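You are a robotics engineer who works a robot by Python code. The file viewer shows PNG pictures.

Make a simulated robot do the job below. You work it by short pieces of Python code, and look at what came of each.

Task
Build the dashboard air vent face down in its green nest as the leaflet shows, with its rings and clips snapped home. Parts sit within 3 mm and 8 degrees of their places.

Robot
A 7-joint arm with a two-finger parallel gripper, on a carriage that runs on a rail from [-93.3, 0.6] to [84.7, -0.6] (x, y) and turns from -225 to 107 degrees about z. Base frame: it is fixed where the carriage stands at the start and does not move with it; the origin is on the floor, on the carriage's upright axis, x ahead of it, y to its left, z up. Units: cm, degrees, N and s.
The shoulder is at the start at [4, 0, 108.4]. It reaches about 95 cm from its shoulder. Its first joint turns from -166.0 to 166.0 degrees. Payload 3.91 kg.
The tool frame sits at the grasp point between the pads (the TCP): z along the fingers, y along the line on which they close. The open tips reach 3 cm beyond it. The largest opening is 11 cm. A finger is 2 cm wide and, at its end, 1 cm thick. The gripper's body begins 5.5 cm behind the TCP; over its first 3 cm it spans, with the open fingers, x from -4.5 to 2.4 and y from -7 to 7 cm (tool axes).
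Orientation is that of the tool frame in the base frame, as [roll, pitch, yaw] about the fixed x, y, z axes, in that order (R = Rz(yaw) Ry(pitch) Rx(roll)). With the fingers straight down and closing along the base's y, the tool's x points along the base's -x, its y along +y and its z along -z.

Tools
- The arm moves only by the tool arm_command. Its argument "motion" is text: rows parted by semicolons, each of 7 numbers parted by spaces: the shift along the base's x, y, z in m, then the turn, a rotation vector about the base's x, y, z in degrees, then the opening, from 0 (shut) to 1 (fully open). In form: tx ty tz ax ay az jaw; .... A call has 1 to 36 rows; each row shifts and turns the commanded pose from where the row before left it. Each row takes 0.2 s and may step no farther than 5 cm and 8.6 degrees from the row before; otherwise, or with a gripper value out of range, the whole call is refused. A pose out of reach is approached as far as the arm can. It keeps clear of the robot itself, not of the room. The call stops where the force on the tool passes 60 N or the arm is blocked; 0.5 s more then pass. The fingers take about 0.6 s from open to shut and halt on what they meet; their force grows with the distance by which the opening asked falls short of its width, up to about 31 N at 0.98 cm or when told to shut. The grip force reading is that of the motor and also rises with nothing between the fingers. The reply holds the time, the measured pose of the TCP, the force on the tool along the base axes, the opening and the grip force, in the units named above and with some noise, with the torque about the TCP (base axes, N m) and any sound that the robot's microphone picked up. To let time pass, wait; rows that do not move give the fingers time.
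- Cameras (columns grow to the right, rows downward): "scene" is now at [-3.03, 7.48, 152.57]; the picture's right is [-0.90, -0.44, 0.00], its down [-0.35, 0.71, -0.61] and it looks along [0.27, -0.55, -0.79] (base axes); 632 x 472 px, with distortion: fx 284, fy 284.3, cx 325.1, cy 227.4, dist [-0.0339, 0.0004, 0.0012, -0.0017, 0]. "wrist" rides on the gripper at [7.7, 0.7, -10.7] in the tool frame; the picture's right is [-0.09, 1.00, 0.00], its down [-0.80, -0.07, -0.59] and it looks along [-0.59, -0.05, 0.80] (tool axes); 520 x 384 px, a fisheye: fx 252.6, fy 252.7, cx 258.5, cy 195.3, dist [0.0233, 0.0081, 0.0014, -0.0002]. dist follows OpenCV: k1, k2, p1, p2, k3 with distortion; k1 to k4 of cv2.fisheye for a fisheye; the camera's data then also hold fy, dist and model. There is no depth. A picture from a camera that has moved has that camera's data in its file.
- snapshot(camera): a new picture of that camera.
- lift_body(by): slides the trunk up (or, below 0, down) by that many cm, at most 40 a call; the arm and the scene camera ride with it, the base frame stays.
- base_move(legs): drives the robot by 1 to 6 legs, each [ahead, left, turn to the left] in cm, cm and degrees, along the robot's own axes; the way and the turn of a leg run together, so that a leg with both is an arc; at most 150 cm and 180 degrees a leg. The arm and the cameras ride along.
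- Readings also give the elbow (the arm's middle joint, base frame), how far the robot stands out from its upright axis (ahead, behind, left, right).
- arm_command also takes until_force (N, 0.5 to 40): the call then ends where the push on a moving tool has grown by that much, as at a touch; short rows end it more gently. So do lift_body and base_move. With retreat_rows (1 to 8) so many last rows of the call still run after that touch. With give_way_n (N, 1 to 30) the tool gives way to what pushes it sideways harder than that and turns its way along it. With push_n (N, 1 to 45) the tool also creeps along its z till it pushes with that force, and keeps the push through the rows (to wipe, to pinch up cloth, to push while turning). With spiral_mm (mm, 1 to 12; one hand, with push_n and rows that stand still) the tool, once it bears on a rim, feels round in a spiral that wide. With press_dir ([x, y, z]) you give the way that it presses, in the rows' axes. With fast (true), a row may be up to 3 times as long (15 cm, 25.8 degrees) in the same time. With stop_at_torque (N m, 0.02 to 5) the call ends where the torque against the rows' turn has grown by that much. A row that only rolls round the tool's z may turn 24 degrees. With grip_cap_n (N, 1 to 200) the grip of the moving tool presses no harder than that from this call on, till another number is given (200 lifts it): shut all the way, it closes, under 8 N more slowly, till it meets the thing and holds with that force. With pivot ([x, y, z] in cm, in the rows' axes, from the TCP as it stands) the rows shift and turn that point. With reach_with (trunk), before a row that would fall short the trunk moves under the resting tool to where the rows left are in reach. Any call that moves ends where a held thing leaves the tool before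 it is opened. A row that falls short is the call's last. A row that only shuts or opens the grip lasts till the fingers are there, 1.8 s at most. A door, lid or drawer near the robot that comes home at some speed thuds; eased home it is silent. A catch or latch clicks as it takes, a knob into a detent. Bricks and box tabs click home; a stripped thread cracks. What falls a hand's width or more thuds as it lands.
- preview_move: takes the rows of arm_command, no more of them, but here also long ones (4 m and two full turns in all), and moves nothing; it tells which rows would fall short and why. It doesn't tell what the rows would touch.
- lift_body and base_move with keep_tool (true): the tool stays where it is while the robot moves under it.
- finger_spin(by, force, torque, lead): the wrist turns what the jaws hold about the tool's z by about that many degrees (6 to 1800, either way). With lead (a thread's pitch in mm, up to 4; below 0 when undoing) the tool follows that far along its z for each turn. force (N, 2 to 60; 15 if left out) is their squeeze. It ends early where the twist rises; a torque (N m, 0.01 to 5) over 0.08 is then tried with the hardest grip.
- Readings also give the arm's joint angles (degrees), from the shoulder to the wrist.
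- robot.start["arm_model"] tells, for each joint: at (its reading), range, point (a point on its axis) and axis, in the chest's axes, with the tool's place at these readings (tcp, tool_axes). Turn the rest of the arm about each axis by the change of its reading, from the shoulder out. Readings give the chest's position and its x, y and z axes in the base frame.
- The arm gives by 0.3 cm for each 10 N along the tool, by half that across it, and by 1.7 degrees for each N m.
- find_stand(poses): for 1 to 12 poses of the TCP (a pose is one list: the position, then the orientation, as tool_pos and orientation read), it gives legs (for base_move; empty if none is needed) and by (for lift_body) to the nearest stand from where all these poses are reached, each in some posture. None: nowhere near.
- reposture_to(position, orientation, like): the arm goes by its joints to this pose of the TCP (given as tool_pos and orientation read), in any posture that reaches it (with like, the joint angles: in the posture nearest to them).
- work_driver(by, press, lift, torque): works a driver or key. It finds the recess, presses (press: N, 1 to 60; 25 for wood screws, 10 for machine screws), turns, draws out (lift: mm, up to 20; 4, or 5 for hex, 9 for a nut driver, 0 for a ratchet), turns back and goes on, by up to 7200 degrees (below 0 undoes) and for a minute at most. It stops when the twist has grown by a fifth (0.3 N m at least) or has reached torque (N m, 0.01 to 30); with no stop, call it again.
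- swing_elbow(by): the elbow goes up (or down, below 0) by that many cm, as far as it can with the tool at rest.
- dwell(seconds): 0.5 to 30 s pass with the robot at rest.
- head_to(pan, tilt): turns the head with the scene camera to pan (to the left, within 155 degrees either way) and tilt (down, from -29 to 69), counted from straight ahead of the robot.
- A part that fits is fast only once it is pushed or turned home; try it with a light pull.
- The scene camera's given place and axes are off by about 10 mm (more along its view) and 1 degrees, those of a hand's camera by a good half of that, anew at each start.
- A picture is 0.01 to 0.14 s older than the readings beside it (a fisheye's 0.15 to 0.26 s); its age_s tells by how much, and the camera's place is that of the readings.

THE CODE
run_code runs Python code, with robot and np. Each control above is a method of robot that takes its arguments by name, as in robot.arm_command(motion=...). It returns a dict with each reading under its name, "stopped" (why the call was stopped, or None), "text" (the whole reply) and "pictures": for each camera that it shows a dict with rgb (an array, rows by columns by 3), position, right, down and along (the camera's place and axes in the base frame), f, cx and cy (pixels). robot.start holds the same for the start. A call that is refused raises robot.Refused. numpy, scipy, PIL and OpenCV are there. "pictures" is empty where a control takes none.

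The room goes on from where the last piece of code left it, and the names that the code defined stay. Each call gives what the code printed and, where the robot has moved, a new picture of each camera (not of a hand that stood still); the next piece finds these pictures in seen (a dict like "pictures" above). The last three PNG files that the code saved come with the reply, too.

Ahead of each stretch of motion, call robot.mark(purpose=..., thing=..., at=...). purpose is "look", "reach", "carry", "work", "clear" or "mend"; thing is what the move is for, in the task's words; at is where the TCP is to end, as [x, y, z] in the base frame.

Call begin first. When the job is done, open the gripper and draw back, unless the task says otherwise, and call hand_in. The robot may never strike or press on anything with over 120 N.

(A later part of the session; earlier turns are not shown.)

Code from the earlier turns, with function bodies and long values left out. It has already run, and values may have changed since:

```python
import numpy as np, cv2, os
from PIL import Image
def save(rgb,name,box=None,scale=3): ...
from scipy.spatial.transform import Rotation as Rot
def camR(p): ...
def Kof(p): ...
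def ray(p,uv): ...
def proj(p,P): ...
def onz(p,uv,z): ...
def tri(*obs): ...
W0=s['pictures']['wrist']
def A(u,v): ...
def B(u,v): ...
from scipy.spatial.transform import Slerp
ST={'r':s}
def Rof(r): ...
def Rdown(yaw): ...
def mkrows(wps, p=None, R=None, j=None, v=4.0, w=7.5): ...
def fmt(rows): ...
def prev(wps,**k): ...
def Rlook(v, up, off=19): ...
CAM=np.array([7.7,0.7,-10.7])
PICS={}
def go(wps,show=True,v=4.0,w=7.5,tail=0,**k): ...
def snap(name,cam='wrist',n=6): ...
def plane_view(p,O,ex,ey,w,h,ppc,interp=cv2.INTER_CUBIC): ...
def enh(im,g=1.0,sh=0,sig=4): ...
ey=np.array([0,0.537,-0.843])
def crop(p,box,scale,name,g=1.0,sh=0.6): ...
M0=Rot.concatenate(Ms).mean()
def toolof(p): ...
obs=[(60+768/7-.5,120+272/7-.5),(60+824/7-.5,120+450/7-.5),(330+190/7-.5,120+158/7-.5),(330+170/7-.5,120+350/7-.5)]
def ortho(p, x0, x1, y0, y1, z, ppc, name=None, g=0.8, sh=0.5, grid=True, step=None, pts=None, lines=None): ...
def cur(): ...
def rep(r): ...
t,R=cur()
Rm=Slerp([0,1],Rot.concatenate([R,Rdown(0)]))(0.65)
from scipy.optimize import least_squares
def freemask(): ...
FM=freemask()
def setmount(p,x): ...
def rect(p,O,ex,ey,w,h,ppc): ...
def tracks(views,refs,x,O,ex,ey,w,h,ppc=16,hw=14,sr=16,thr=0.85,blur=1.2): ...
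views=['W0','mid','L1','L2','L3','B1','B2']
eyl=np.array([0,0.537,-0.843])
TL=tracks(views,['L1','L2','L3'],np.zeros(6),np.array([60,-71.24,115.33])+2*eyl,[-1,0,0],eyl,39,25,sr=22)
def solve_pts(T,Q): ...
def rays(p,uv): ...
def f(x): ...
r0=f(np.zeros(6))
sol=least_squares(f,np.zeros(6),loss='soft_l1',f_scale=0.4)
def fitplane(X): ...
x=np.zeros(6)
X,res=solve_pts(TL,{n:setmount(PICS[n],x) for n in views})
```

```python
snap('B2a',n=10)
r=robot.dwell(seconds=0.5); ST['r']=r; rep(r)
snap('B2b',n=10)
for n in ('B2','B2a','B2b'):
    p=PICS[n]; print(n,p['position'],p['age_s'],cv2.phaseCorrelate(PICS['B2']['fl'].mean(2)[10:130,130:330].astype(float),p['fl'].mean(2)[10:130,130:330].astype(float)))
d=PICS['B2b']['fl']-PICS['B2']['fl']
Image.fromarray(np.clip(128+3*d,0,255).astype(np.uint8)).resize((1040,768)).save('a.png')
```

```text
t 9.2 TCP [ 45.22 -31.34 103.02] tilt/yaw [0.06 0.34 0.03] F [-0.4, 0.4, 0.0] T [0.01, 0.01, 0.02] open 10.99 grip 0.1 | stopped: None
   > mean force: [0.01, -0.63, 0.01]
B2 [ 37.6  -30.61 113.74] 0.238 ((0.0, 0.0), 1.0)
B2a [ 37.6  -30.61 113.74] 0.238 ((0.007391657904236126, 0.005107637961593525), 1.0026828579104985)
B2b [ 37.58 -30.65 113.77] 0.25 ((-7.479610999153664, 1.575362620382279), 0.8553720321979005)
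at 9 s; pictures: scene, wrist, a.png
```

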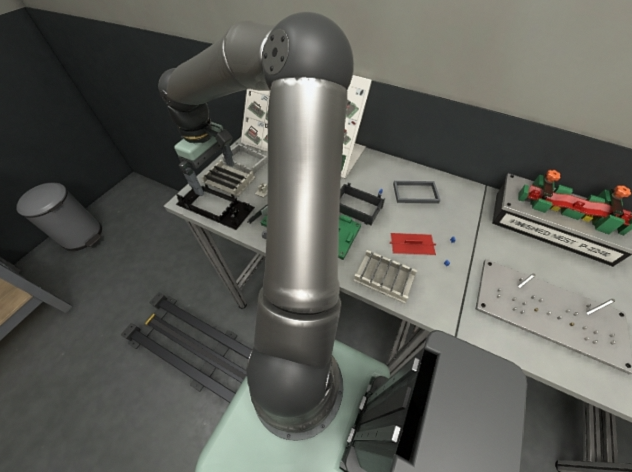

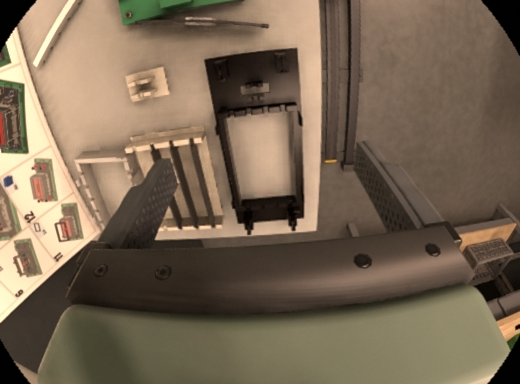

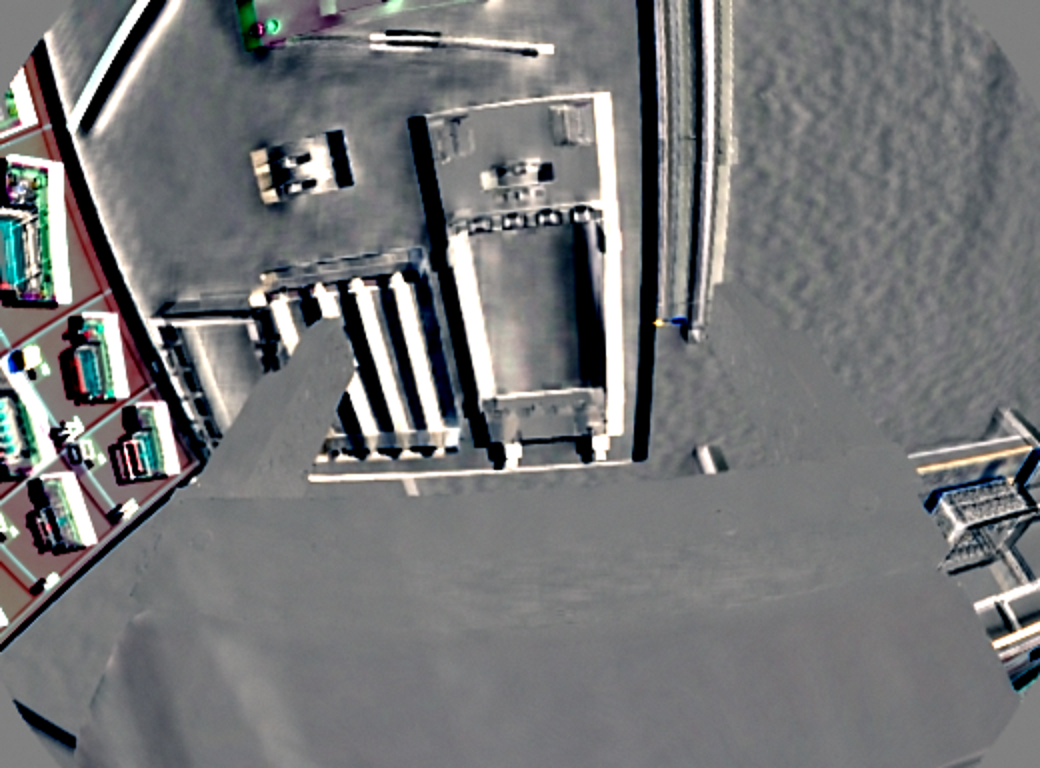

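```python
for n in ('B2a','B2b'): PICS[n]['tcp'],PICS[n]['R']=toolof(PICS[n])
def shifted(q,d):
    q=dict(q); m=(Rot.from_rotvec(d[3:],degrees=True)).as_matrix()@camR(q); q['position']=q['position']+d[:3]; q['right'],q['down'],q['along']=m[:,0],m[:,1],m[:,2]; return q
LAG=['mid','L1','L2','L3','B1']; VAL=['W0','B2b']
def cams(z,val=None):
    Q={n:setmount(PICS[n],z[:6]) for n in (val or VAL)}
    for i,n in enumerate(LAG): Q[n]=shifted(setmount(PICS[n],z[:6]),z[8+6*i:14+6*i])
    return Q
def tracks(Q,refs,O,ex,ey,w,h,ppc=16,hw=14,sr=16,thr=0.85,blur=1.2,minn=3,nf=70,mask=None,ql=0.05):
    O,ex,ey=map(np.array,(O,ex,ey)); views=list(Q)
    Rr={n:rect(Q[n],O,ex,ey,w,h,ppc) for n in views}
    Rr={n:(cv2.GaussianBlur(g,(0,0),blur),m) for n,(g,m) in Rr.items()}
    T=[]
    for ref in refs:
        g,m=Rr[ref]; me=cv2.erode(m,np.ones((2*hw+3,2*hw+3),np.uint8),borderValue=0)
        if mask is not None: me=me&mask
        f=cv2.goodFeaturesToTrack(g,nf,ql,18,mask=me,blockSize=9)
        if f is None: continue
        for u,v in f[:,0].astype(int):
            t=g[v-hw:v+hw+1,u-hw:u+hw+1]; ob={ref:proj(Q[ref],O+u/ppc*ex+v/ppc*ey)}
            for n in views:
                if n==ref: continue
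                g2,m2=Rr[n]; a,b=max(0,u-hw-sr),max(0,v-hw-sr)
                win=g2[b:v+hw+sr+1,a:u+hw+sr+1]
                c=cv2.matchTemplate(win,t,cv2.TM_CCOEFF_NORMED); _,mx,_,(i,j)=cv2.minMaxLoc(c)
                if mx<thr or i in(0,c.shape[1]-1) or j in (0,c.shape[0]-1): continue
                if m2[b+j:b+j+2*hw+1,a+i:a+i+2*hw+1].min()==0: continue
                di=0.5*(c[j,i-1]-c[j,i+1])/(c[j,i-1]-2*c[j,i]+c[j,i+1]); dj=0.5*(c[j-1,i]-c[j+1,i])/(c[j-1,i]-2*c[j,i]+c[j+1,i])
                ob[n]=proj(Q[n],O+(a+i+hw+di)/ppc*ex+(b+j+hw+dj)/ppc*ey)
            if len(ob)>=minn: T.append(ob)
    return T
def toolcam(x):
    p=dict(W0); p['tcp']=np.zeros(3); p['R']=Rot.identity(); return setmount(p,x)
FOBS=np.array(obs)
def rob(r,s=0.5): return np.sign(r)*np.sqrt(2*s*s*(np.sqrt(1+(r/s)**2)-1))
def fz(z):
    X,res=solve_pts(TT,cams(z))
    zt,w=3+z[6],1+z[7]
    fr=proj(toolcam(z[:6]),[[w,-5.495,zt],[-w,-5.495,zt],[w,5.495,zt],[-w,5.495,zt]])-FOBS
    pr=[z[:3]/0.5*0.3,z[3:6]/0.6*0.3,[z[6]/0.25*0.3,z[7]/0.15*0.3],(z[8:].reshape(-1,6)/np.array([1,1,1,2,2,2])*0.3).ravel()]
    return np.concatenate([rob(r.ravel()) for r in res.values()]+[fr.ravel()]+pr)
z=np.zeros(8+6*len(LAG)); c=np.array([45.19,-67.63,101.39]); n=np.array([0,0.84,0.54])
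for it in range(4):
    ex=np.array([-1.,0,0]); ex-=n*(ex@n); ex/=np.linalg.norm(ex); ey=np.cross(ex,n); ey*=np.sign(ey[1])
    O=np.array([61,-72,112.]); O-=n*((O-c)@n)
    TL=tracks(cams(z),['L1','L2','L3'],O,ex,ey,40,26,sr=24 if it<2 else 8,thr=0.85); TT=TL
    if it:
        X,res=solve_pts(TT,cams(z))
    sol=least_squares(fz,z,max_nfev=25); z=sol.x
    X,res=solve_pts(TT,cams(z)); c,n,e=fitplane(X)
    print(len(TL),{k:sum(k in t for t in TL) for k in LAG+VAL},z[:8],np.median(abs(sol.fun)),'plane',c,n,e)
print(z[8:].reshape(-1,6)); print(np.sqrt(np.diag(np.linalg.inv(sol.jac.T@sol.jac)))[:8]*0.3)
for v,r in res.items(): print(v,np.median(r,0),np.median(abs(r),0))
Q=cams(z)
ims=[rect(Q[k],O,ex,ey,40,26,12)[0] for k in ['W0','mid','L1','L2','B2b','B1']]
Image.fromarray(enh(np.vstack([np.hstack(ims[:3]),np.hstack(ims[3:])]))).save('a.png')
```

```text
166 {'mid': 129, 'L1': 90, 'L2': 143, 'L3': 98, 'B1': 114, 'W0': 29, 'B2b': 19} [-0.48 -0.34  0.71 -0.49 -0.02  0.5  -0.27 -0.08] 0.03675212682462242 plane [ 41.7  -67.59  99.3 ] [-0.01  0.86  0.5 ] 0.02141086344486184
168 {'mid': 128, 'L1': 90, 'L2': 146, 'L3': 101, 'B1': 116, 'W0': 30, 'B2b': 22} [-0.49 -0.34  0.69 -0.44 -0.01  0.5  -0.28 -0.08] 0.028129004593308422 plane [ 41.45 -67.53  99.35] [-0.01  0.87  0.5 ] 0.012789826837765644
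169 {'mid': 131, 'L1': 91, 'L2': 146, 'L3': 101, 'B1': 119, 'W0': 25, 'B2b': 20} [-0.44 -0.34  0.74 -0.65 -0.01  0.5  -0.26 -0.07] 0.024174446952056027 plane [ 41.93 -68.    99.43] [-0.01  0.86  0.51] 0.010753955383841201
167 {'mid': 128, 'L1': 88, 'L2': 145, 'L3': 98, 'B1': 115, 'W0': 27, 'B2b': 22} [-0.45 -0.34  0.73 -0.62 -0.01  0.5  -0.26 -0.07] 0.023009445790357914 plane [ 41.89 -67.84  99.28] [-0.01  0.86  0.51] 0.010049837286037975
[[-0.09  0.05 -0.03  0.79 -0.45 -0.21]
 [ 0.24  0.41 -0.43  1.02 -0.58 -0.31]
 [-0.18  0.19 -0.35  0.09 -0.49 -0.23]
 [-0.03  0.32 -0.24  0.24 -0.39 -0.22]
 [ 0.14  0.09 -0.14 -0.91 -0.28 -0.4 ]]
[0.05 0.02 0.22 0.21 0.07 0.09 0.21 0.01]
W0 [0.02 0.01] [0.04 0.03]
B2b [-0.01 -0.01] [0.02 0.01]
mid [0. 0.] [0.05 0.05]
L1 [0. 0.] [0.03 0.02]
L2 [-0. -0.] [0.02 0.02]
L3 [0. 0.] [0.02 0.01]
B1 [-0.  0.] [0.02 0.02]
at 9 s; pictures: a.png
```

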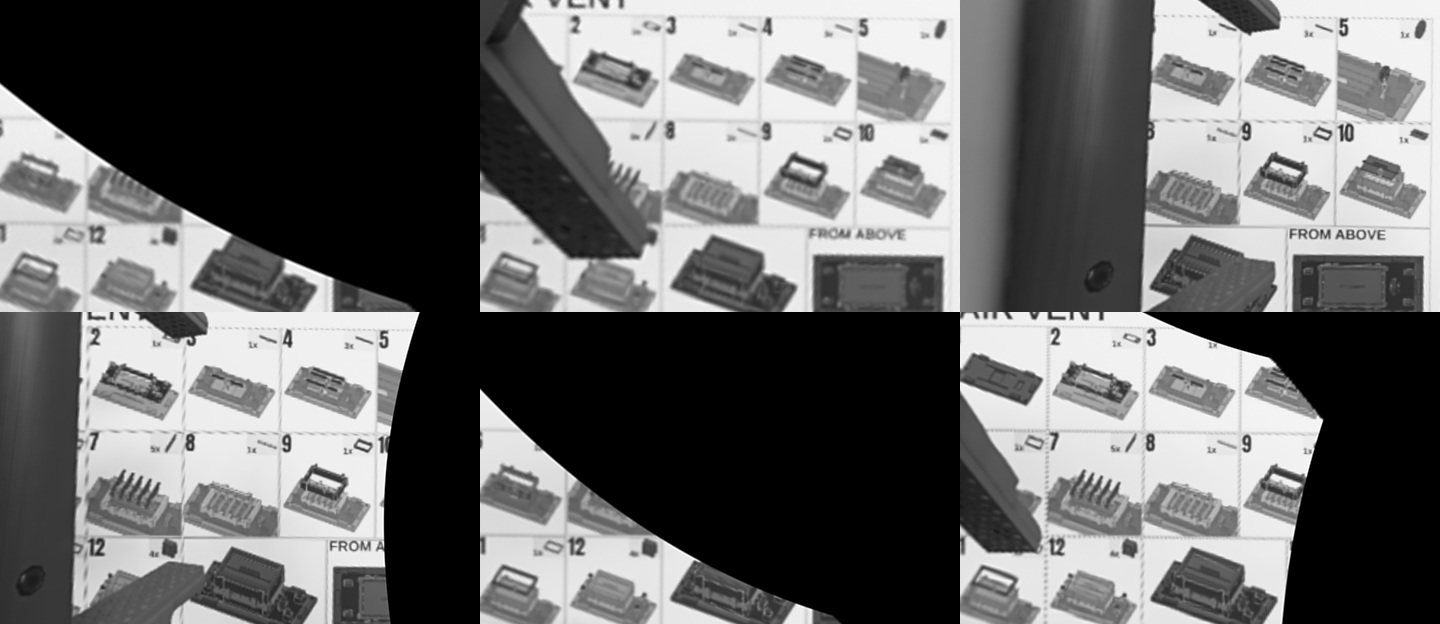

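```python
Q=cams(z)
def cB1(u,v): return (u/3-.5+1/6,v/3-.5+1/6)
def cmid(u,v): return (240+u/9-.5,v/9-.5)
def cB2(u,v): return (110+u/5-.5-7.48,v/5-.5+1.57)
print('bezel corner',tri((Q['W0'],B(485,302)),(Q['B1'],cB1(1178,54)),(Q['mid'],cmid(648,928))))
print('bezel corner',tri((Q['W0'],B(683,251)),(Q['B1'],cB1(1427,67)),(Q['mid'],cmid(1197,918))))
print('table corner',tri((Q['W0'],B(850,755)),(Q['B1'],cB1(1383,665))))
print('stand',tri((Q['W0'],B(402,325)),(Q['B1'],cB1(1056,51)),(Q['mid'],cmid(408,935))))
print('nest screw',tri((Q['W0'],B(311,208)),(Q['mid'],cmid(217,606)),(Q['B2b'],(129,15))))
print('nest screw',tri((Q['W0'],B(513,138)),(Q['mid'],cmid(832,555))))
```

```text
bezel corner (array([ 40.19, -36.61,  86.04]), [array([-0.3, -0.2]), array([-0.1,  0.4]), array([0.3, 0. ])])
bezel corner (array([ 39.97, -27.08,  86.25]), [array([-0.4, -0.9]), array([0.1, 1.1]), array([0.2, 0.3])])
table corner (array([ 65.32, -24.61,  86.46]), [array([0. , 0.1]), array([ 0. , -0.2])])
stand (array([ 40.11, -41.04,  86.18]), [array([-0.3, -0.2]), array([0.3, 0.7]), array([ 0.1, -0.2])])
nest screw (array([ 33.77, -43.6 ,  86.79]), [array([0.2, 0.3]), array([ 0.3, -0.1]), array([-0.8, -0.2])])
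nest screw (array([ 33.79, -32.85,  87.15]), [array([ 0. , -0.2]), array([-0. ,  0.2])])
at 9 s; pictures: none, as the robot has not moved
```

```python
Q=cams(z)
ortho(Q['B2b'],30,66,-52,-23,86.3,40,'a.png',g=0.6,step=2)
ortho(Q['B1'],30,66,-52,-23,86.3,40,'b.png',g=0.6,step=2)
```

```text
at 9 s; pictures: a.png, b.png
```

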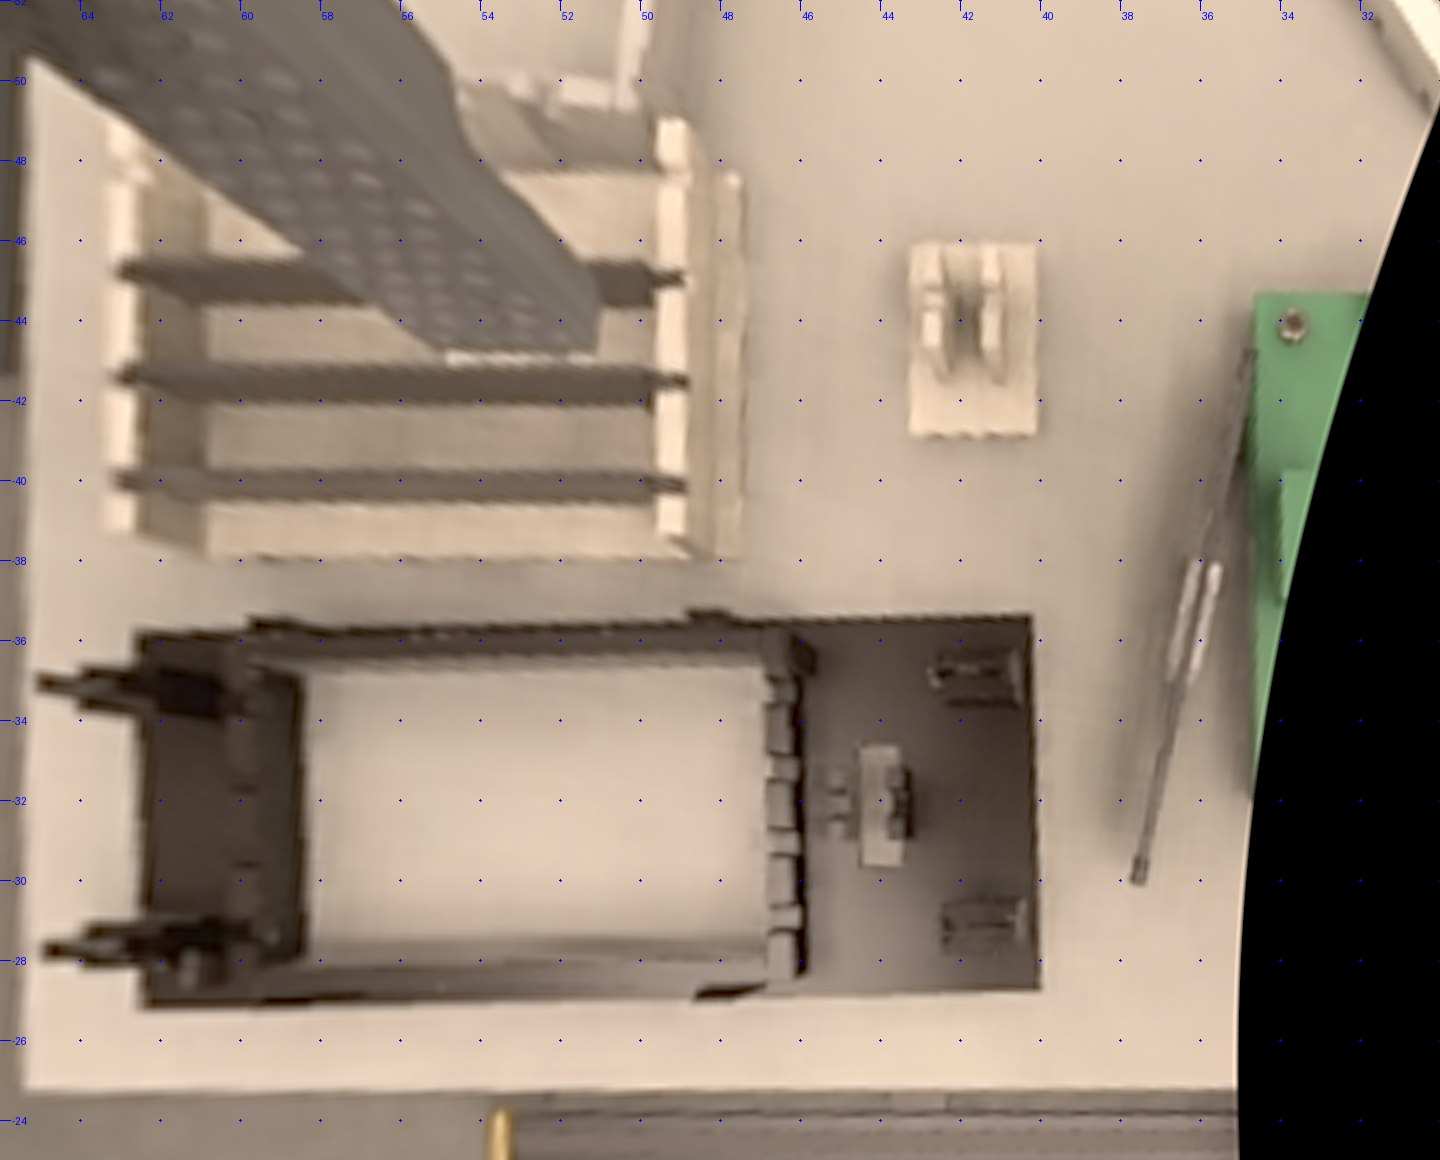

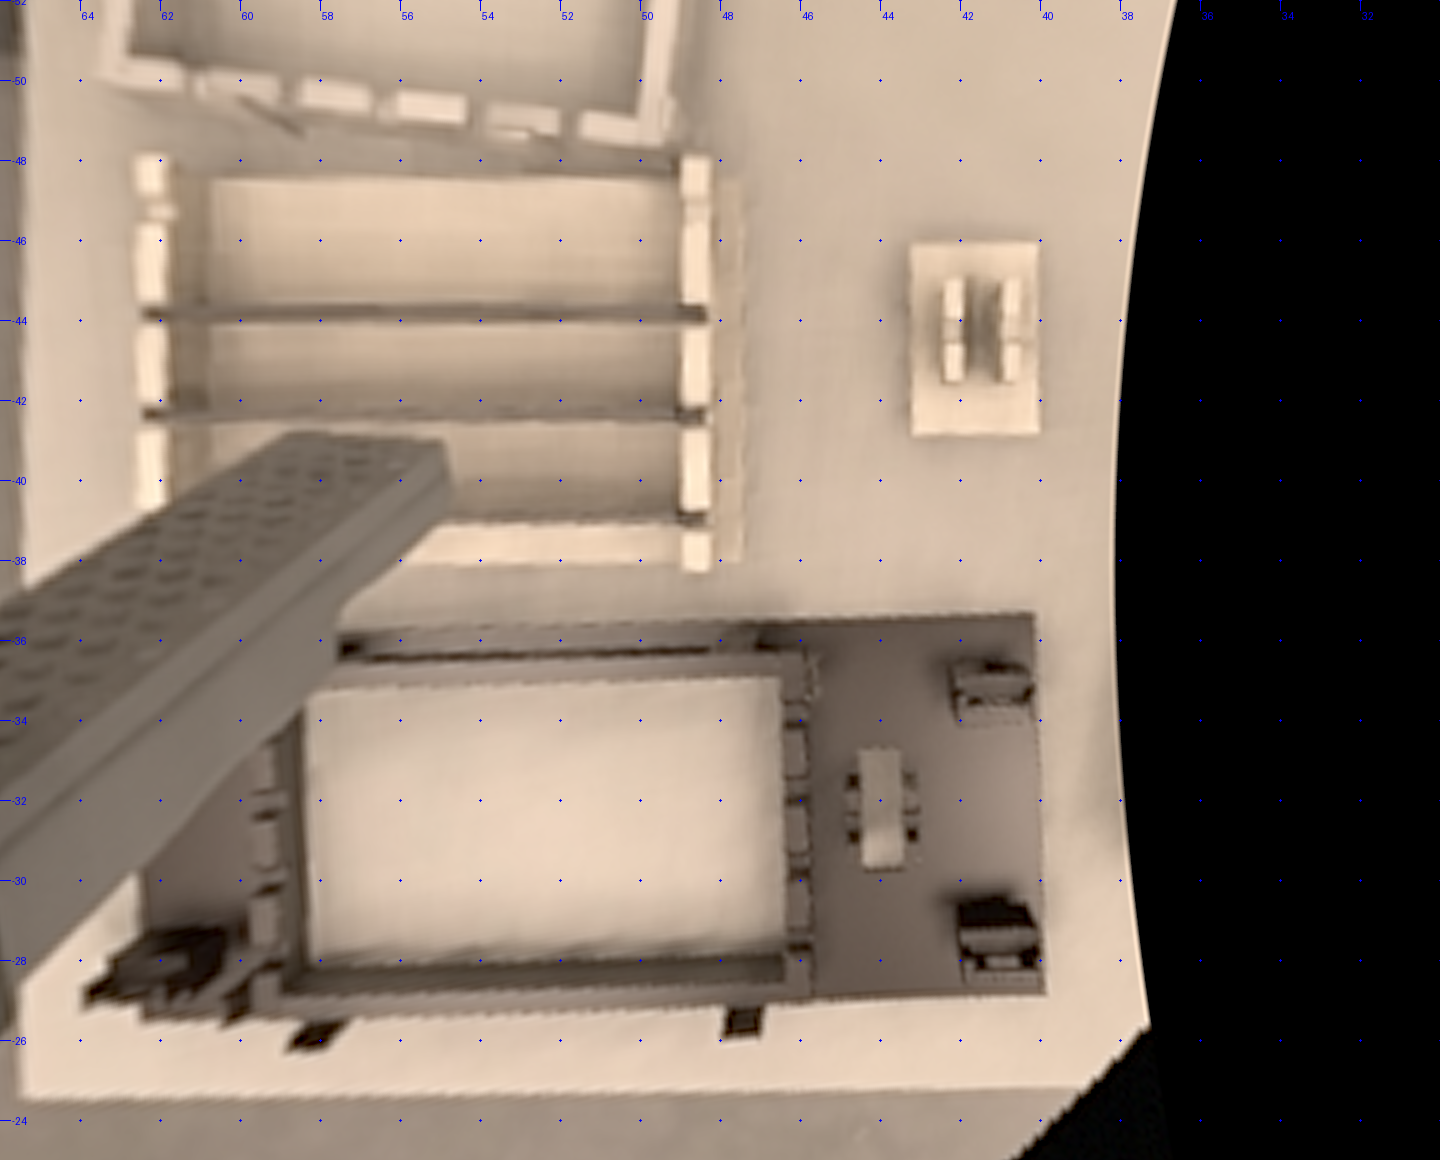

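```python
MX=z[:6].copy(); ZT=3+z[6]
_snap=snap
def snap(name,cam='wrist',n=10):
    p=_snap(name,cam,n)
    if cam=='wrist':
        p['tcp'],p['R']=toolof(p); return setmount(p,MX)
    return p
def C(n): return setmount(PICS[n],MX)
go([([51.3,-31.7,93.5],Rdown(1.1),9.4/11)],tail=2)
q=snap('B3')
crop(q,(110,0,410,250),5,'a.png',0.5)
ortho(q,38,64,-42,-24,87.7,55,'b.png',g=0.5,step=1)
```

```text
t 10.5 TCP [ 51.44 -31.88  93.49] tilt/yaw [-0.07 -0.14  0.87] F [0.5, 0.5, 0.0] T [-0.03, -0.05, -0.01] open 9.41 grip 0.0 | stopped: None
   > mean force: [0.23, -0.05, -0.23]
at 11 s; pictures: scene, wrist, a.png, b.png
```

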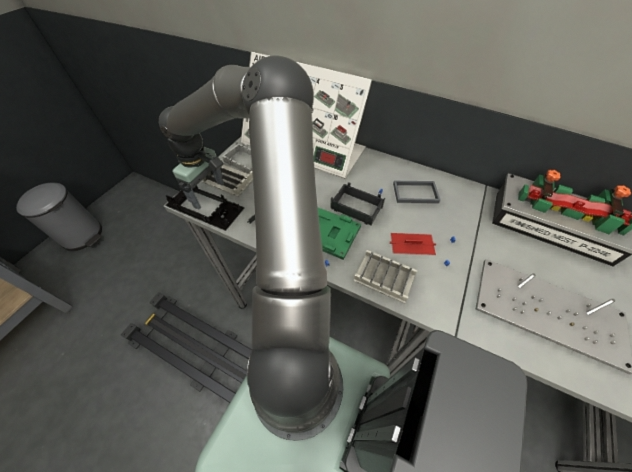

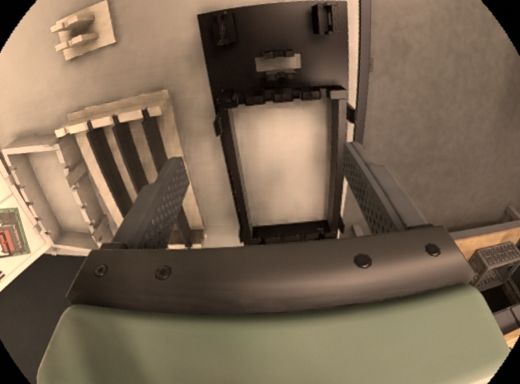

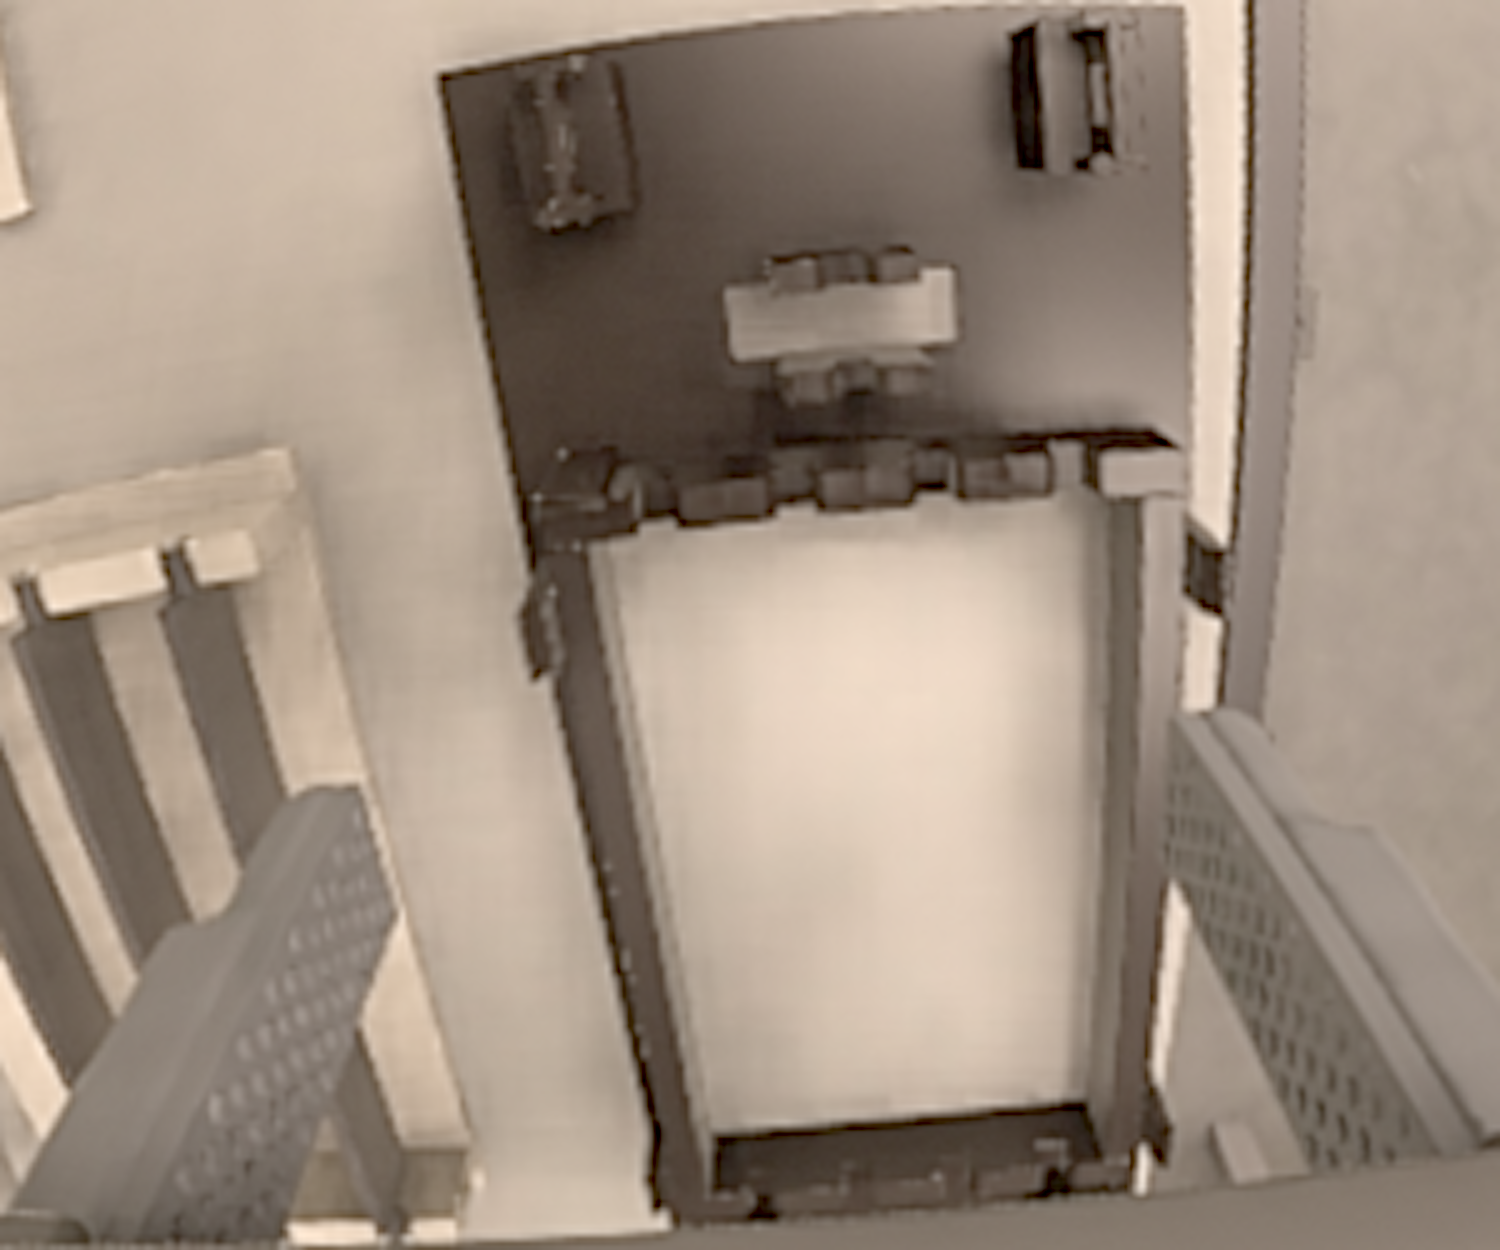

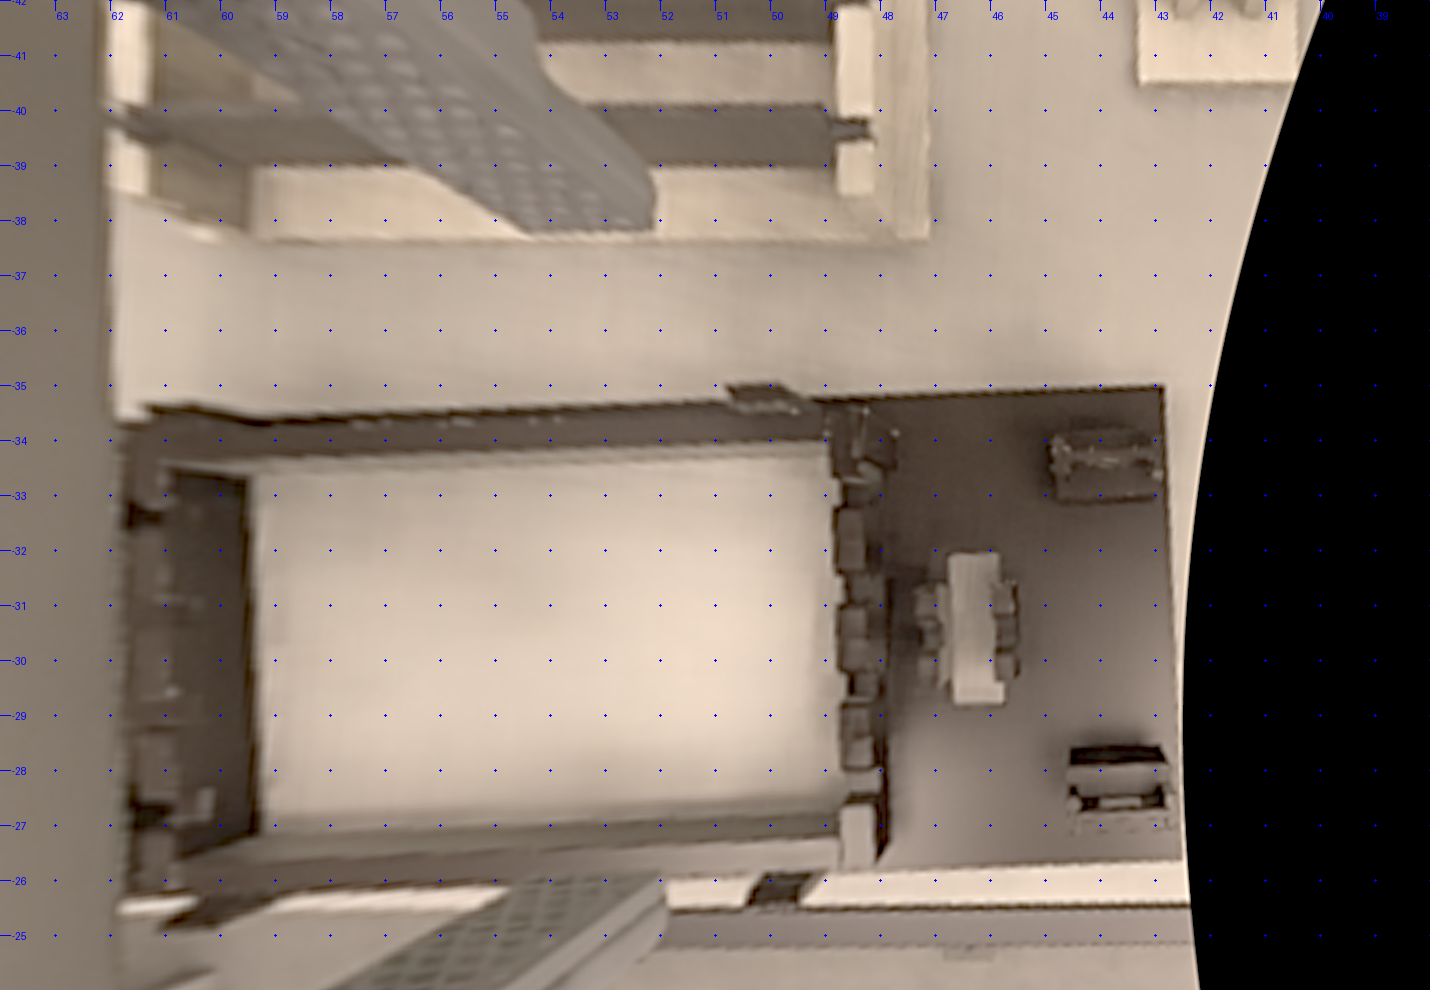

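```python
q=snap('B3b'); snap('S4','scene')
ortho(q,40,66,-42,-23,86.3,55,'a.png',g=0.6,step=1)
crop(PICS['S4'],(150,120,290,250),8,'b.png',0.7)
```

```text
at 11 s; pictures: a.png, b.png
```

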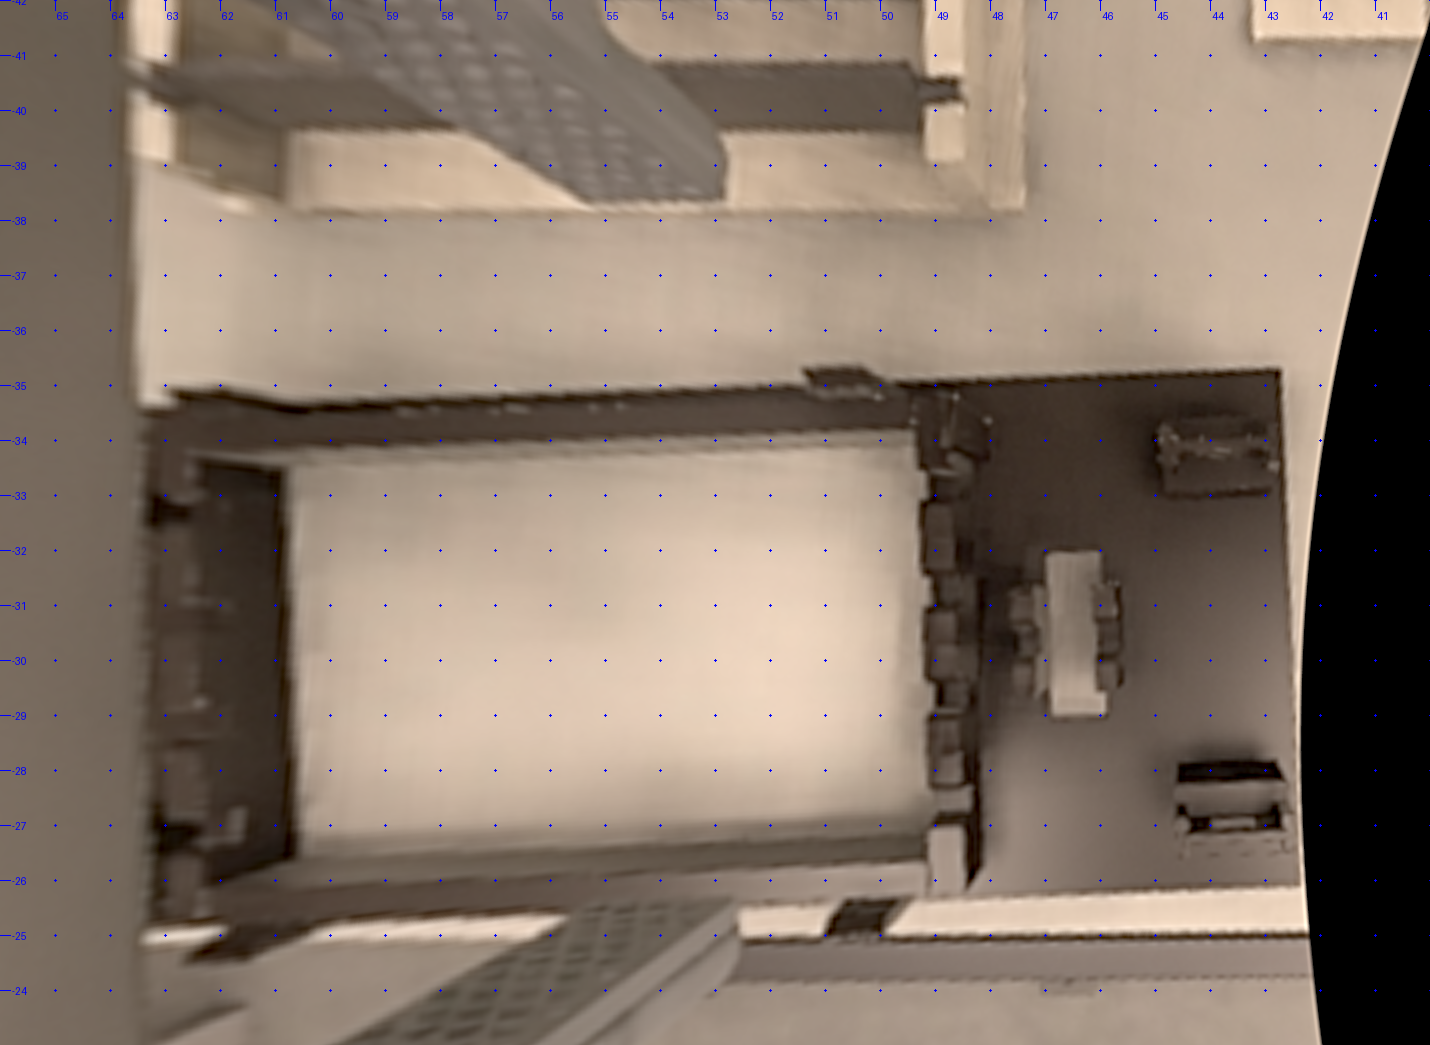

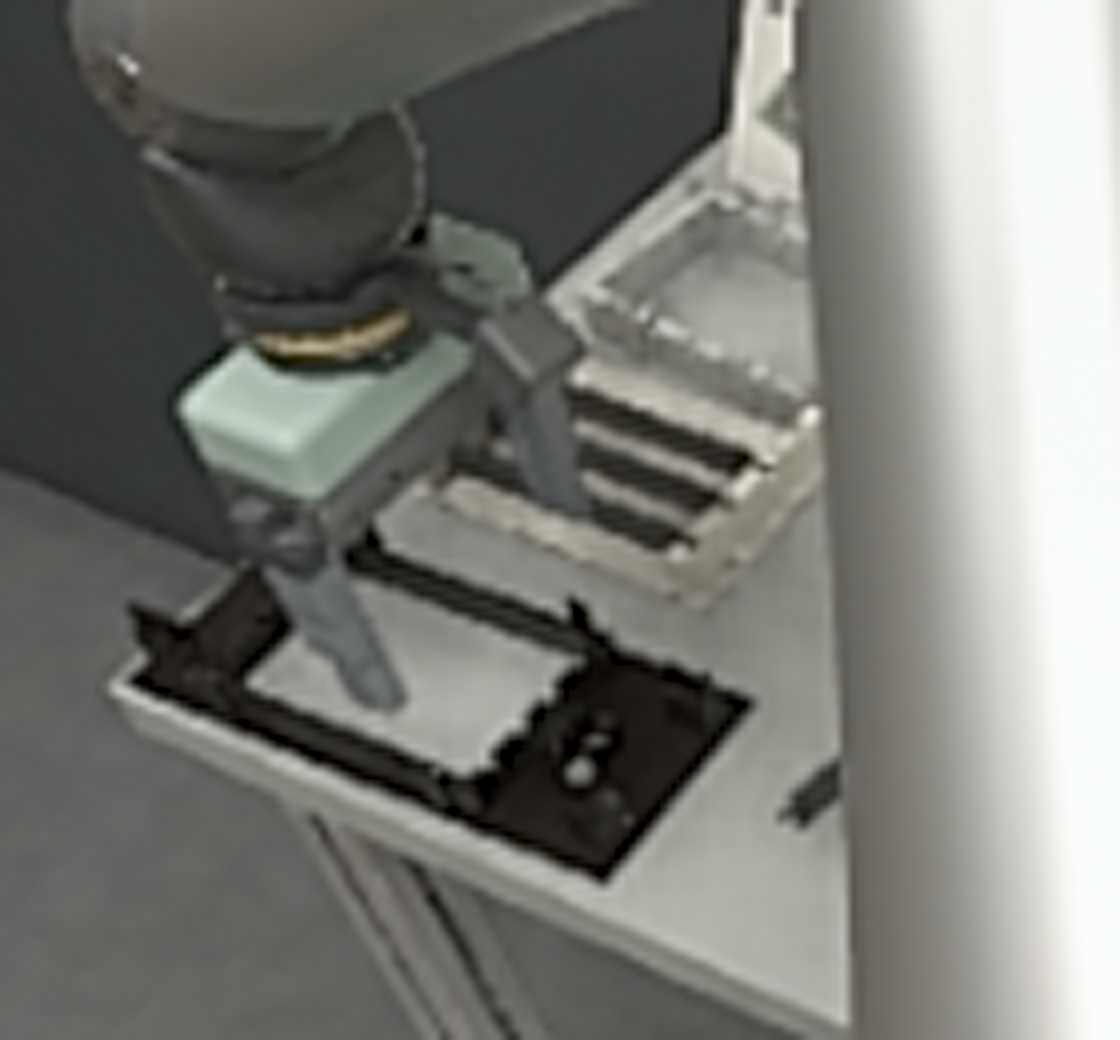

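```python
robot.mark(purpose='reach',thing='bezel',at=[53.8,-30.17,89.4])
go([([53.8,-30.17,92.6],Rdown(2.2),None),([53.8,-30.17,89.45],None,None,1.6)],tail=2)
q=snap('B4')
ortho(q,44,64,-37,-23,87.7,70,'a.png',g=0.55,step=1)
```

```text
t 11.7 TCP [ 53.56 -29.97  89.34] tilt/yaw [ 0.01 -0.14  1.91] F [0.4, 0.1, -0.3] T [-0.01, 0.01, 0.0] open 9.41 grip 0.1 | stopped: None
   > mean force: [0.06, -0.26, -0.52]
at 12 s; pictures: scene, wrist, a.png
```

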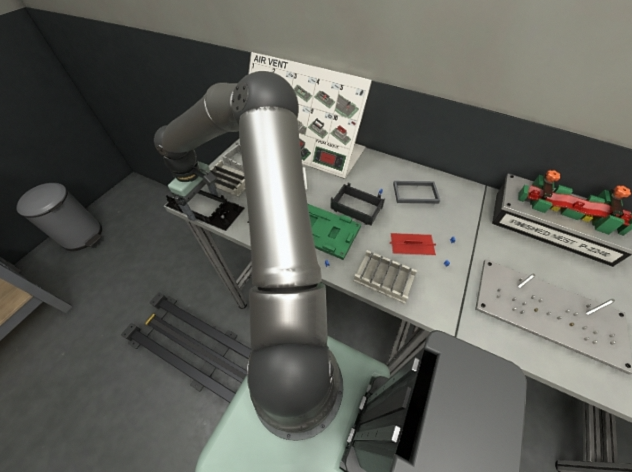

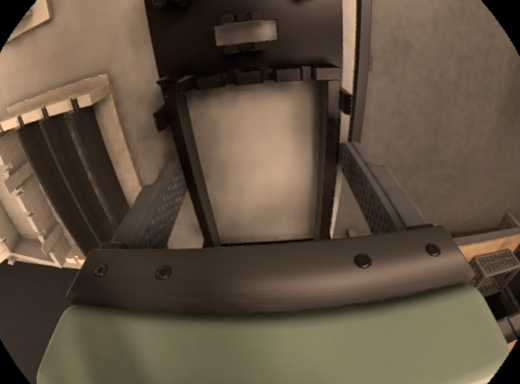

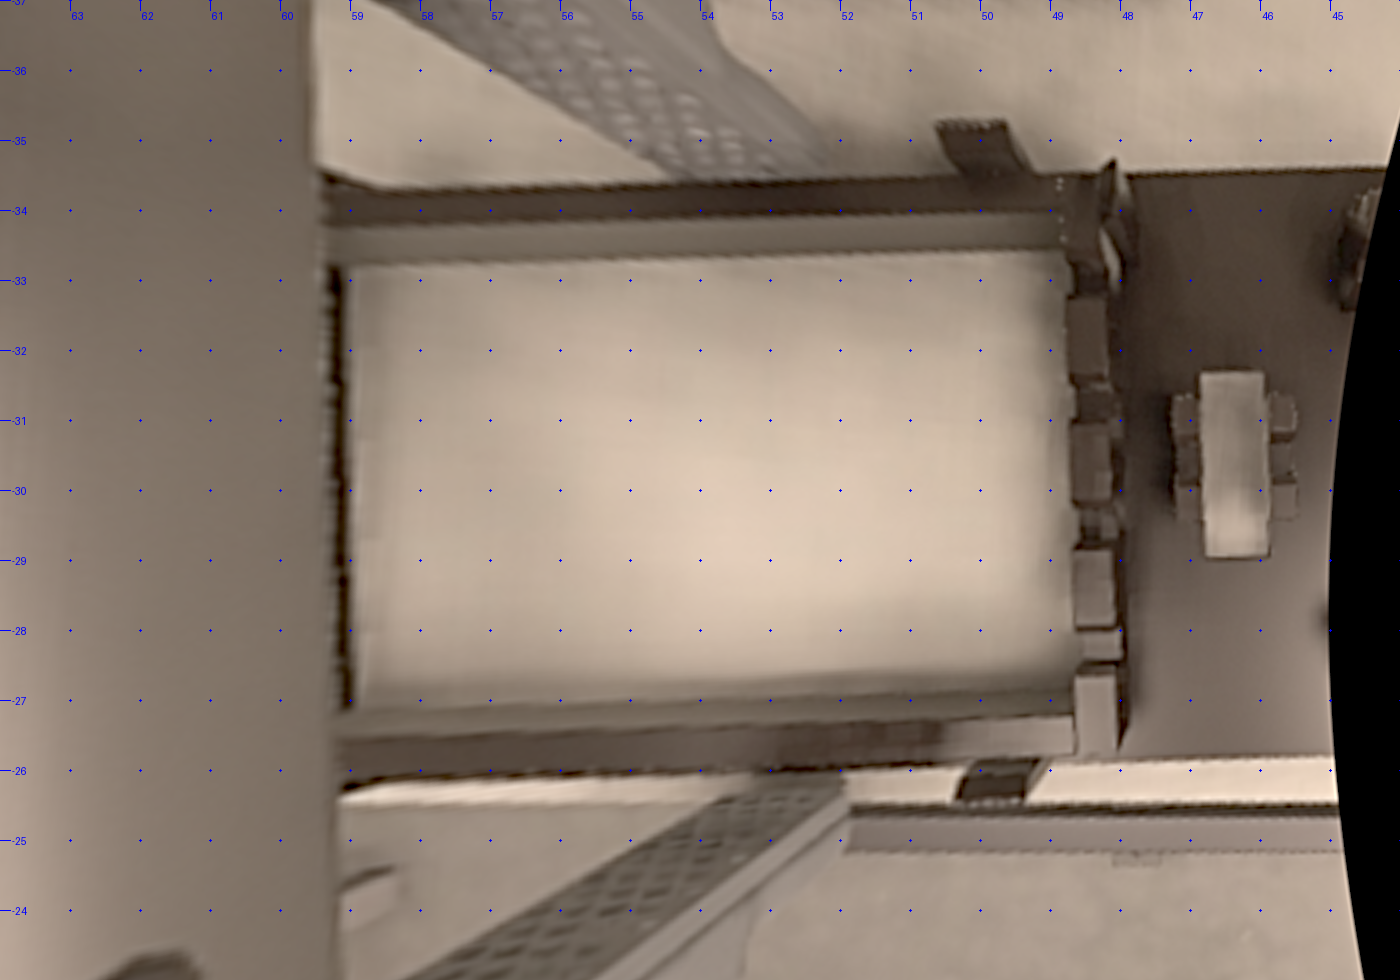

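```python
LOG=[]
def go(wps,show=True,v=4.0,w=7.5,tail=0,**k):
    t0,R0=cur()
    rows=mkrows(wps,p=t0,R=R0,v=v,w=w)
    rows+= [[0]*6+[rows[-1][6]]]*tail
    r=robot.arm_command(motion=fmt(rows),**k)
    ST['r']=r; ST['jaw']=rows[-1][6]
    t1,R1=cur(); LOG.append((t0,np.array(wps[-1][0],float),t1,r['stopped'],r['joint angles']))
    if show: rep(r)
    return r
def grip(j,show=True,**k):
    r=robot.arm_command(motion='0 0 0 0 0 0 %.4f'%j,**k); ST['r']=r; ST['jaw']=j
    if show: rep(r)
    return r
t,R=cur()
go([([t[0]+0.1,-30.17,t[2]],Rdown(2.2),8.8/11)],show=False)
grip(0)
robot.mark(purpose='carry',thing='bezel',at=[22,-38.2,90.3])
t,R=cur()
go([(t+[0,0,2],None,None,2),(t+[-1.5,-0.4,5.5],None,None),(t+[-5,-1.5,7.5],None,None),([22,-38.2,96.5],Rdown(0),None)],tail=2)
q=snap('N1'); snap('S5','scene')
crop(q,(110,0,410,250),5,'a.png',0.6)
ortho(q,6,38,-47,-29,87.0,45,'b.png',g=0.7,step=1)
```

```text
t 13.5 TCP [ 53.65 -30.24  89.24] tilt/yaw [-0.02 -0.18  2.43] F [0.4, -0.7, 0.0] T [-0.05, 0.23, -0.02] open 8.34 grip 31.3 | stopped: None
   > mean force: [0.09, 0.09, 0.48]
t 16.5 TCP [ 21.78 -38.05  96.77] tilt/yaw [-0.07  0.26 -0.02] F [0.5, 0.0, -0.4] T [-0.03, 0.0, -0.02] open 8.34 grip 31.0 | stopped: None
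   > mean force: [-0.41, -0.04, -1.53]
at 17 s; pictures: scene, wrist, a.png, b.png
```

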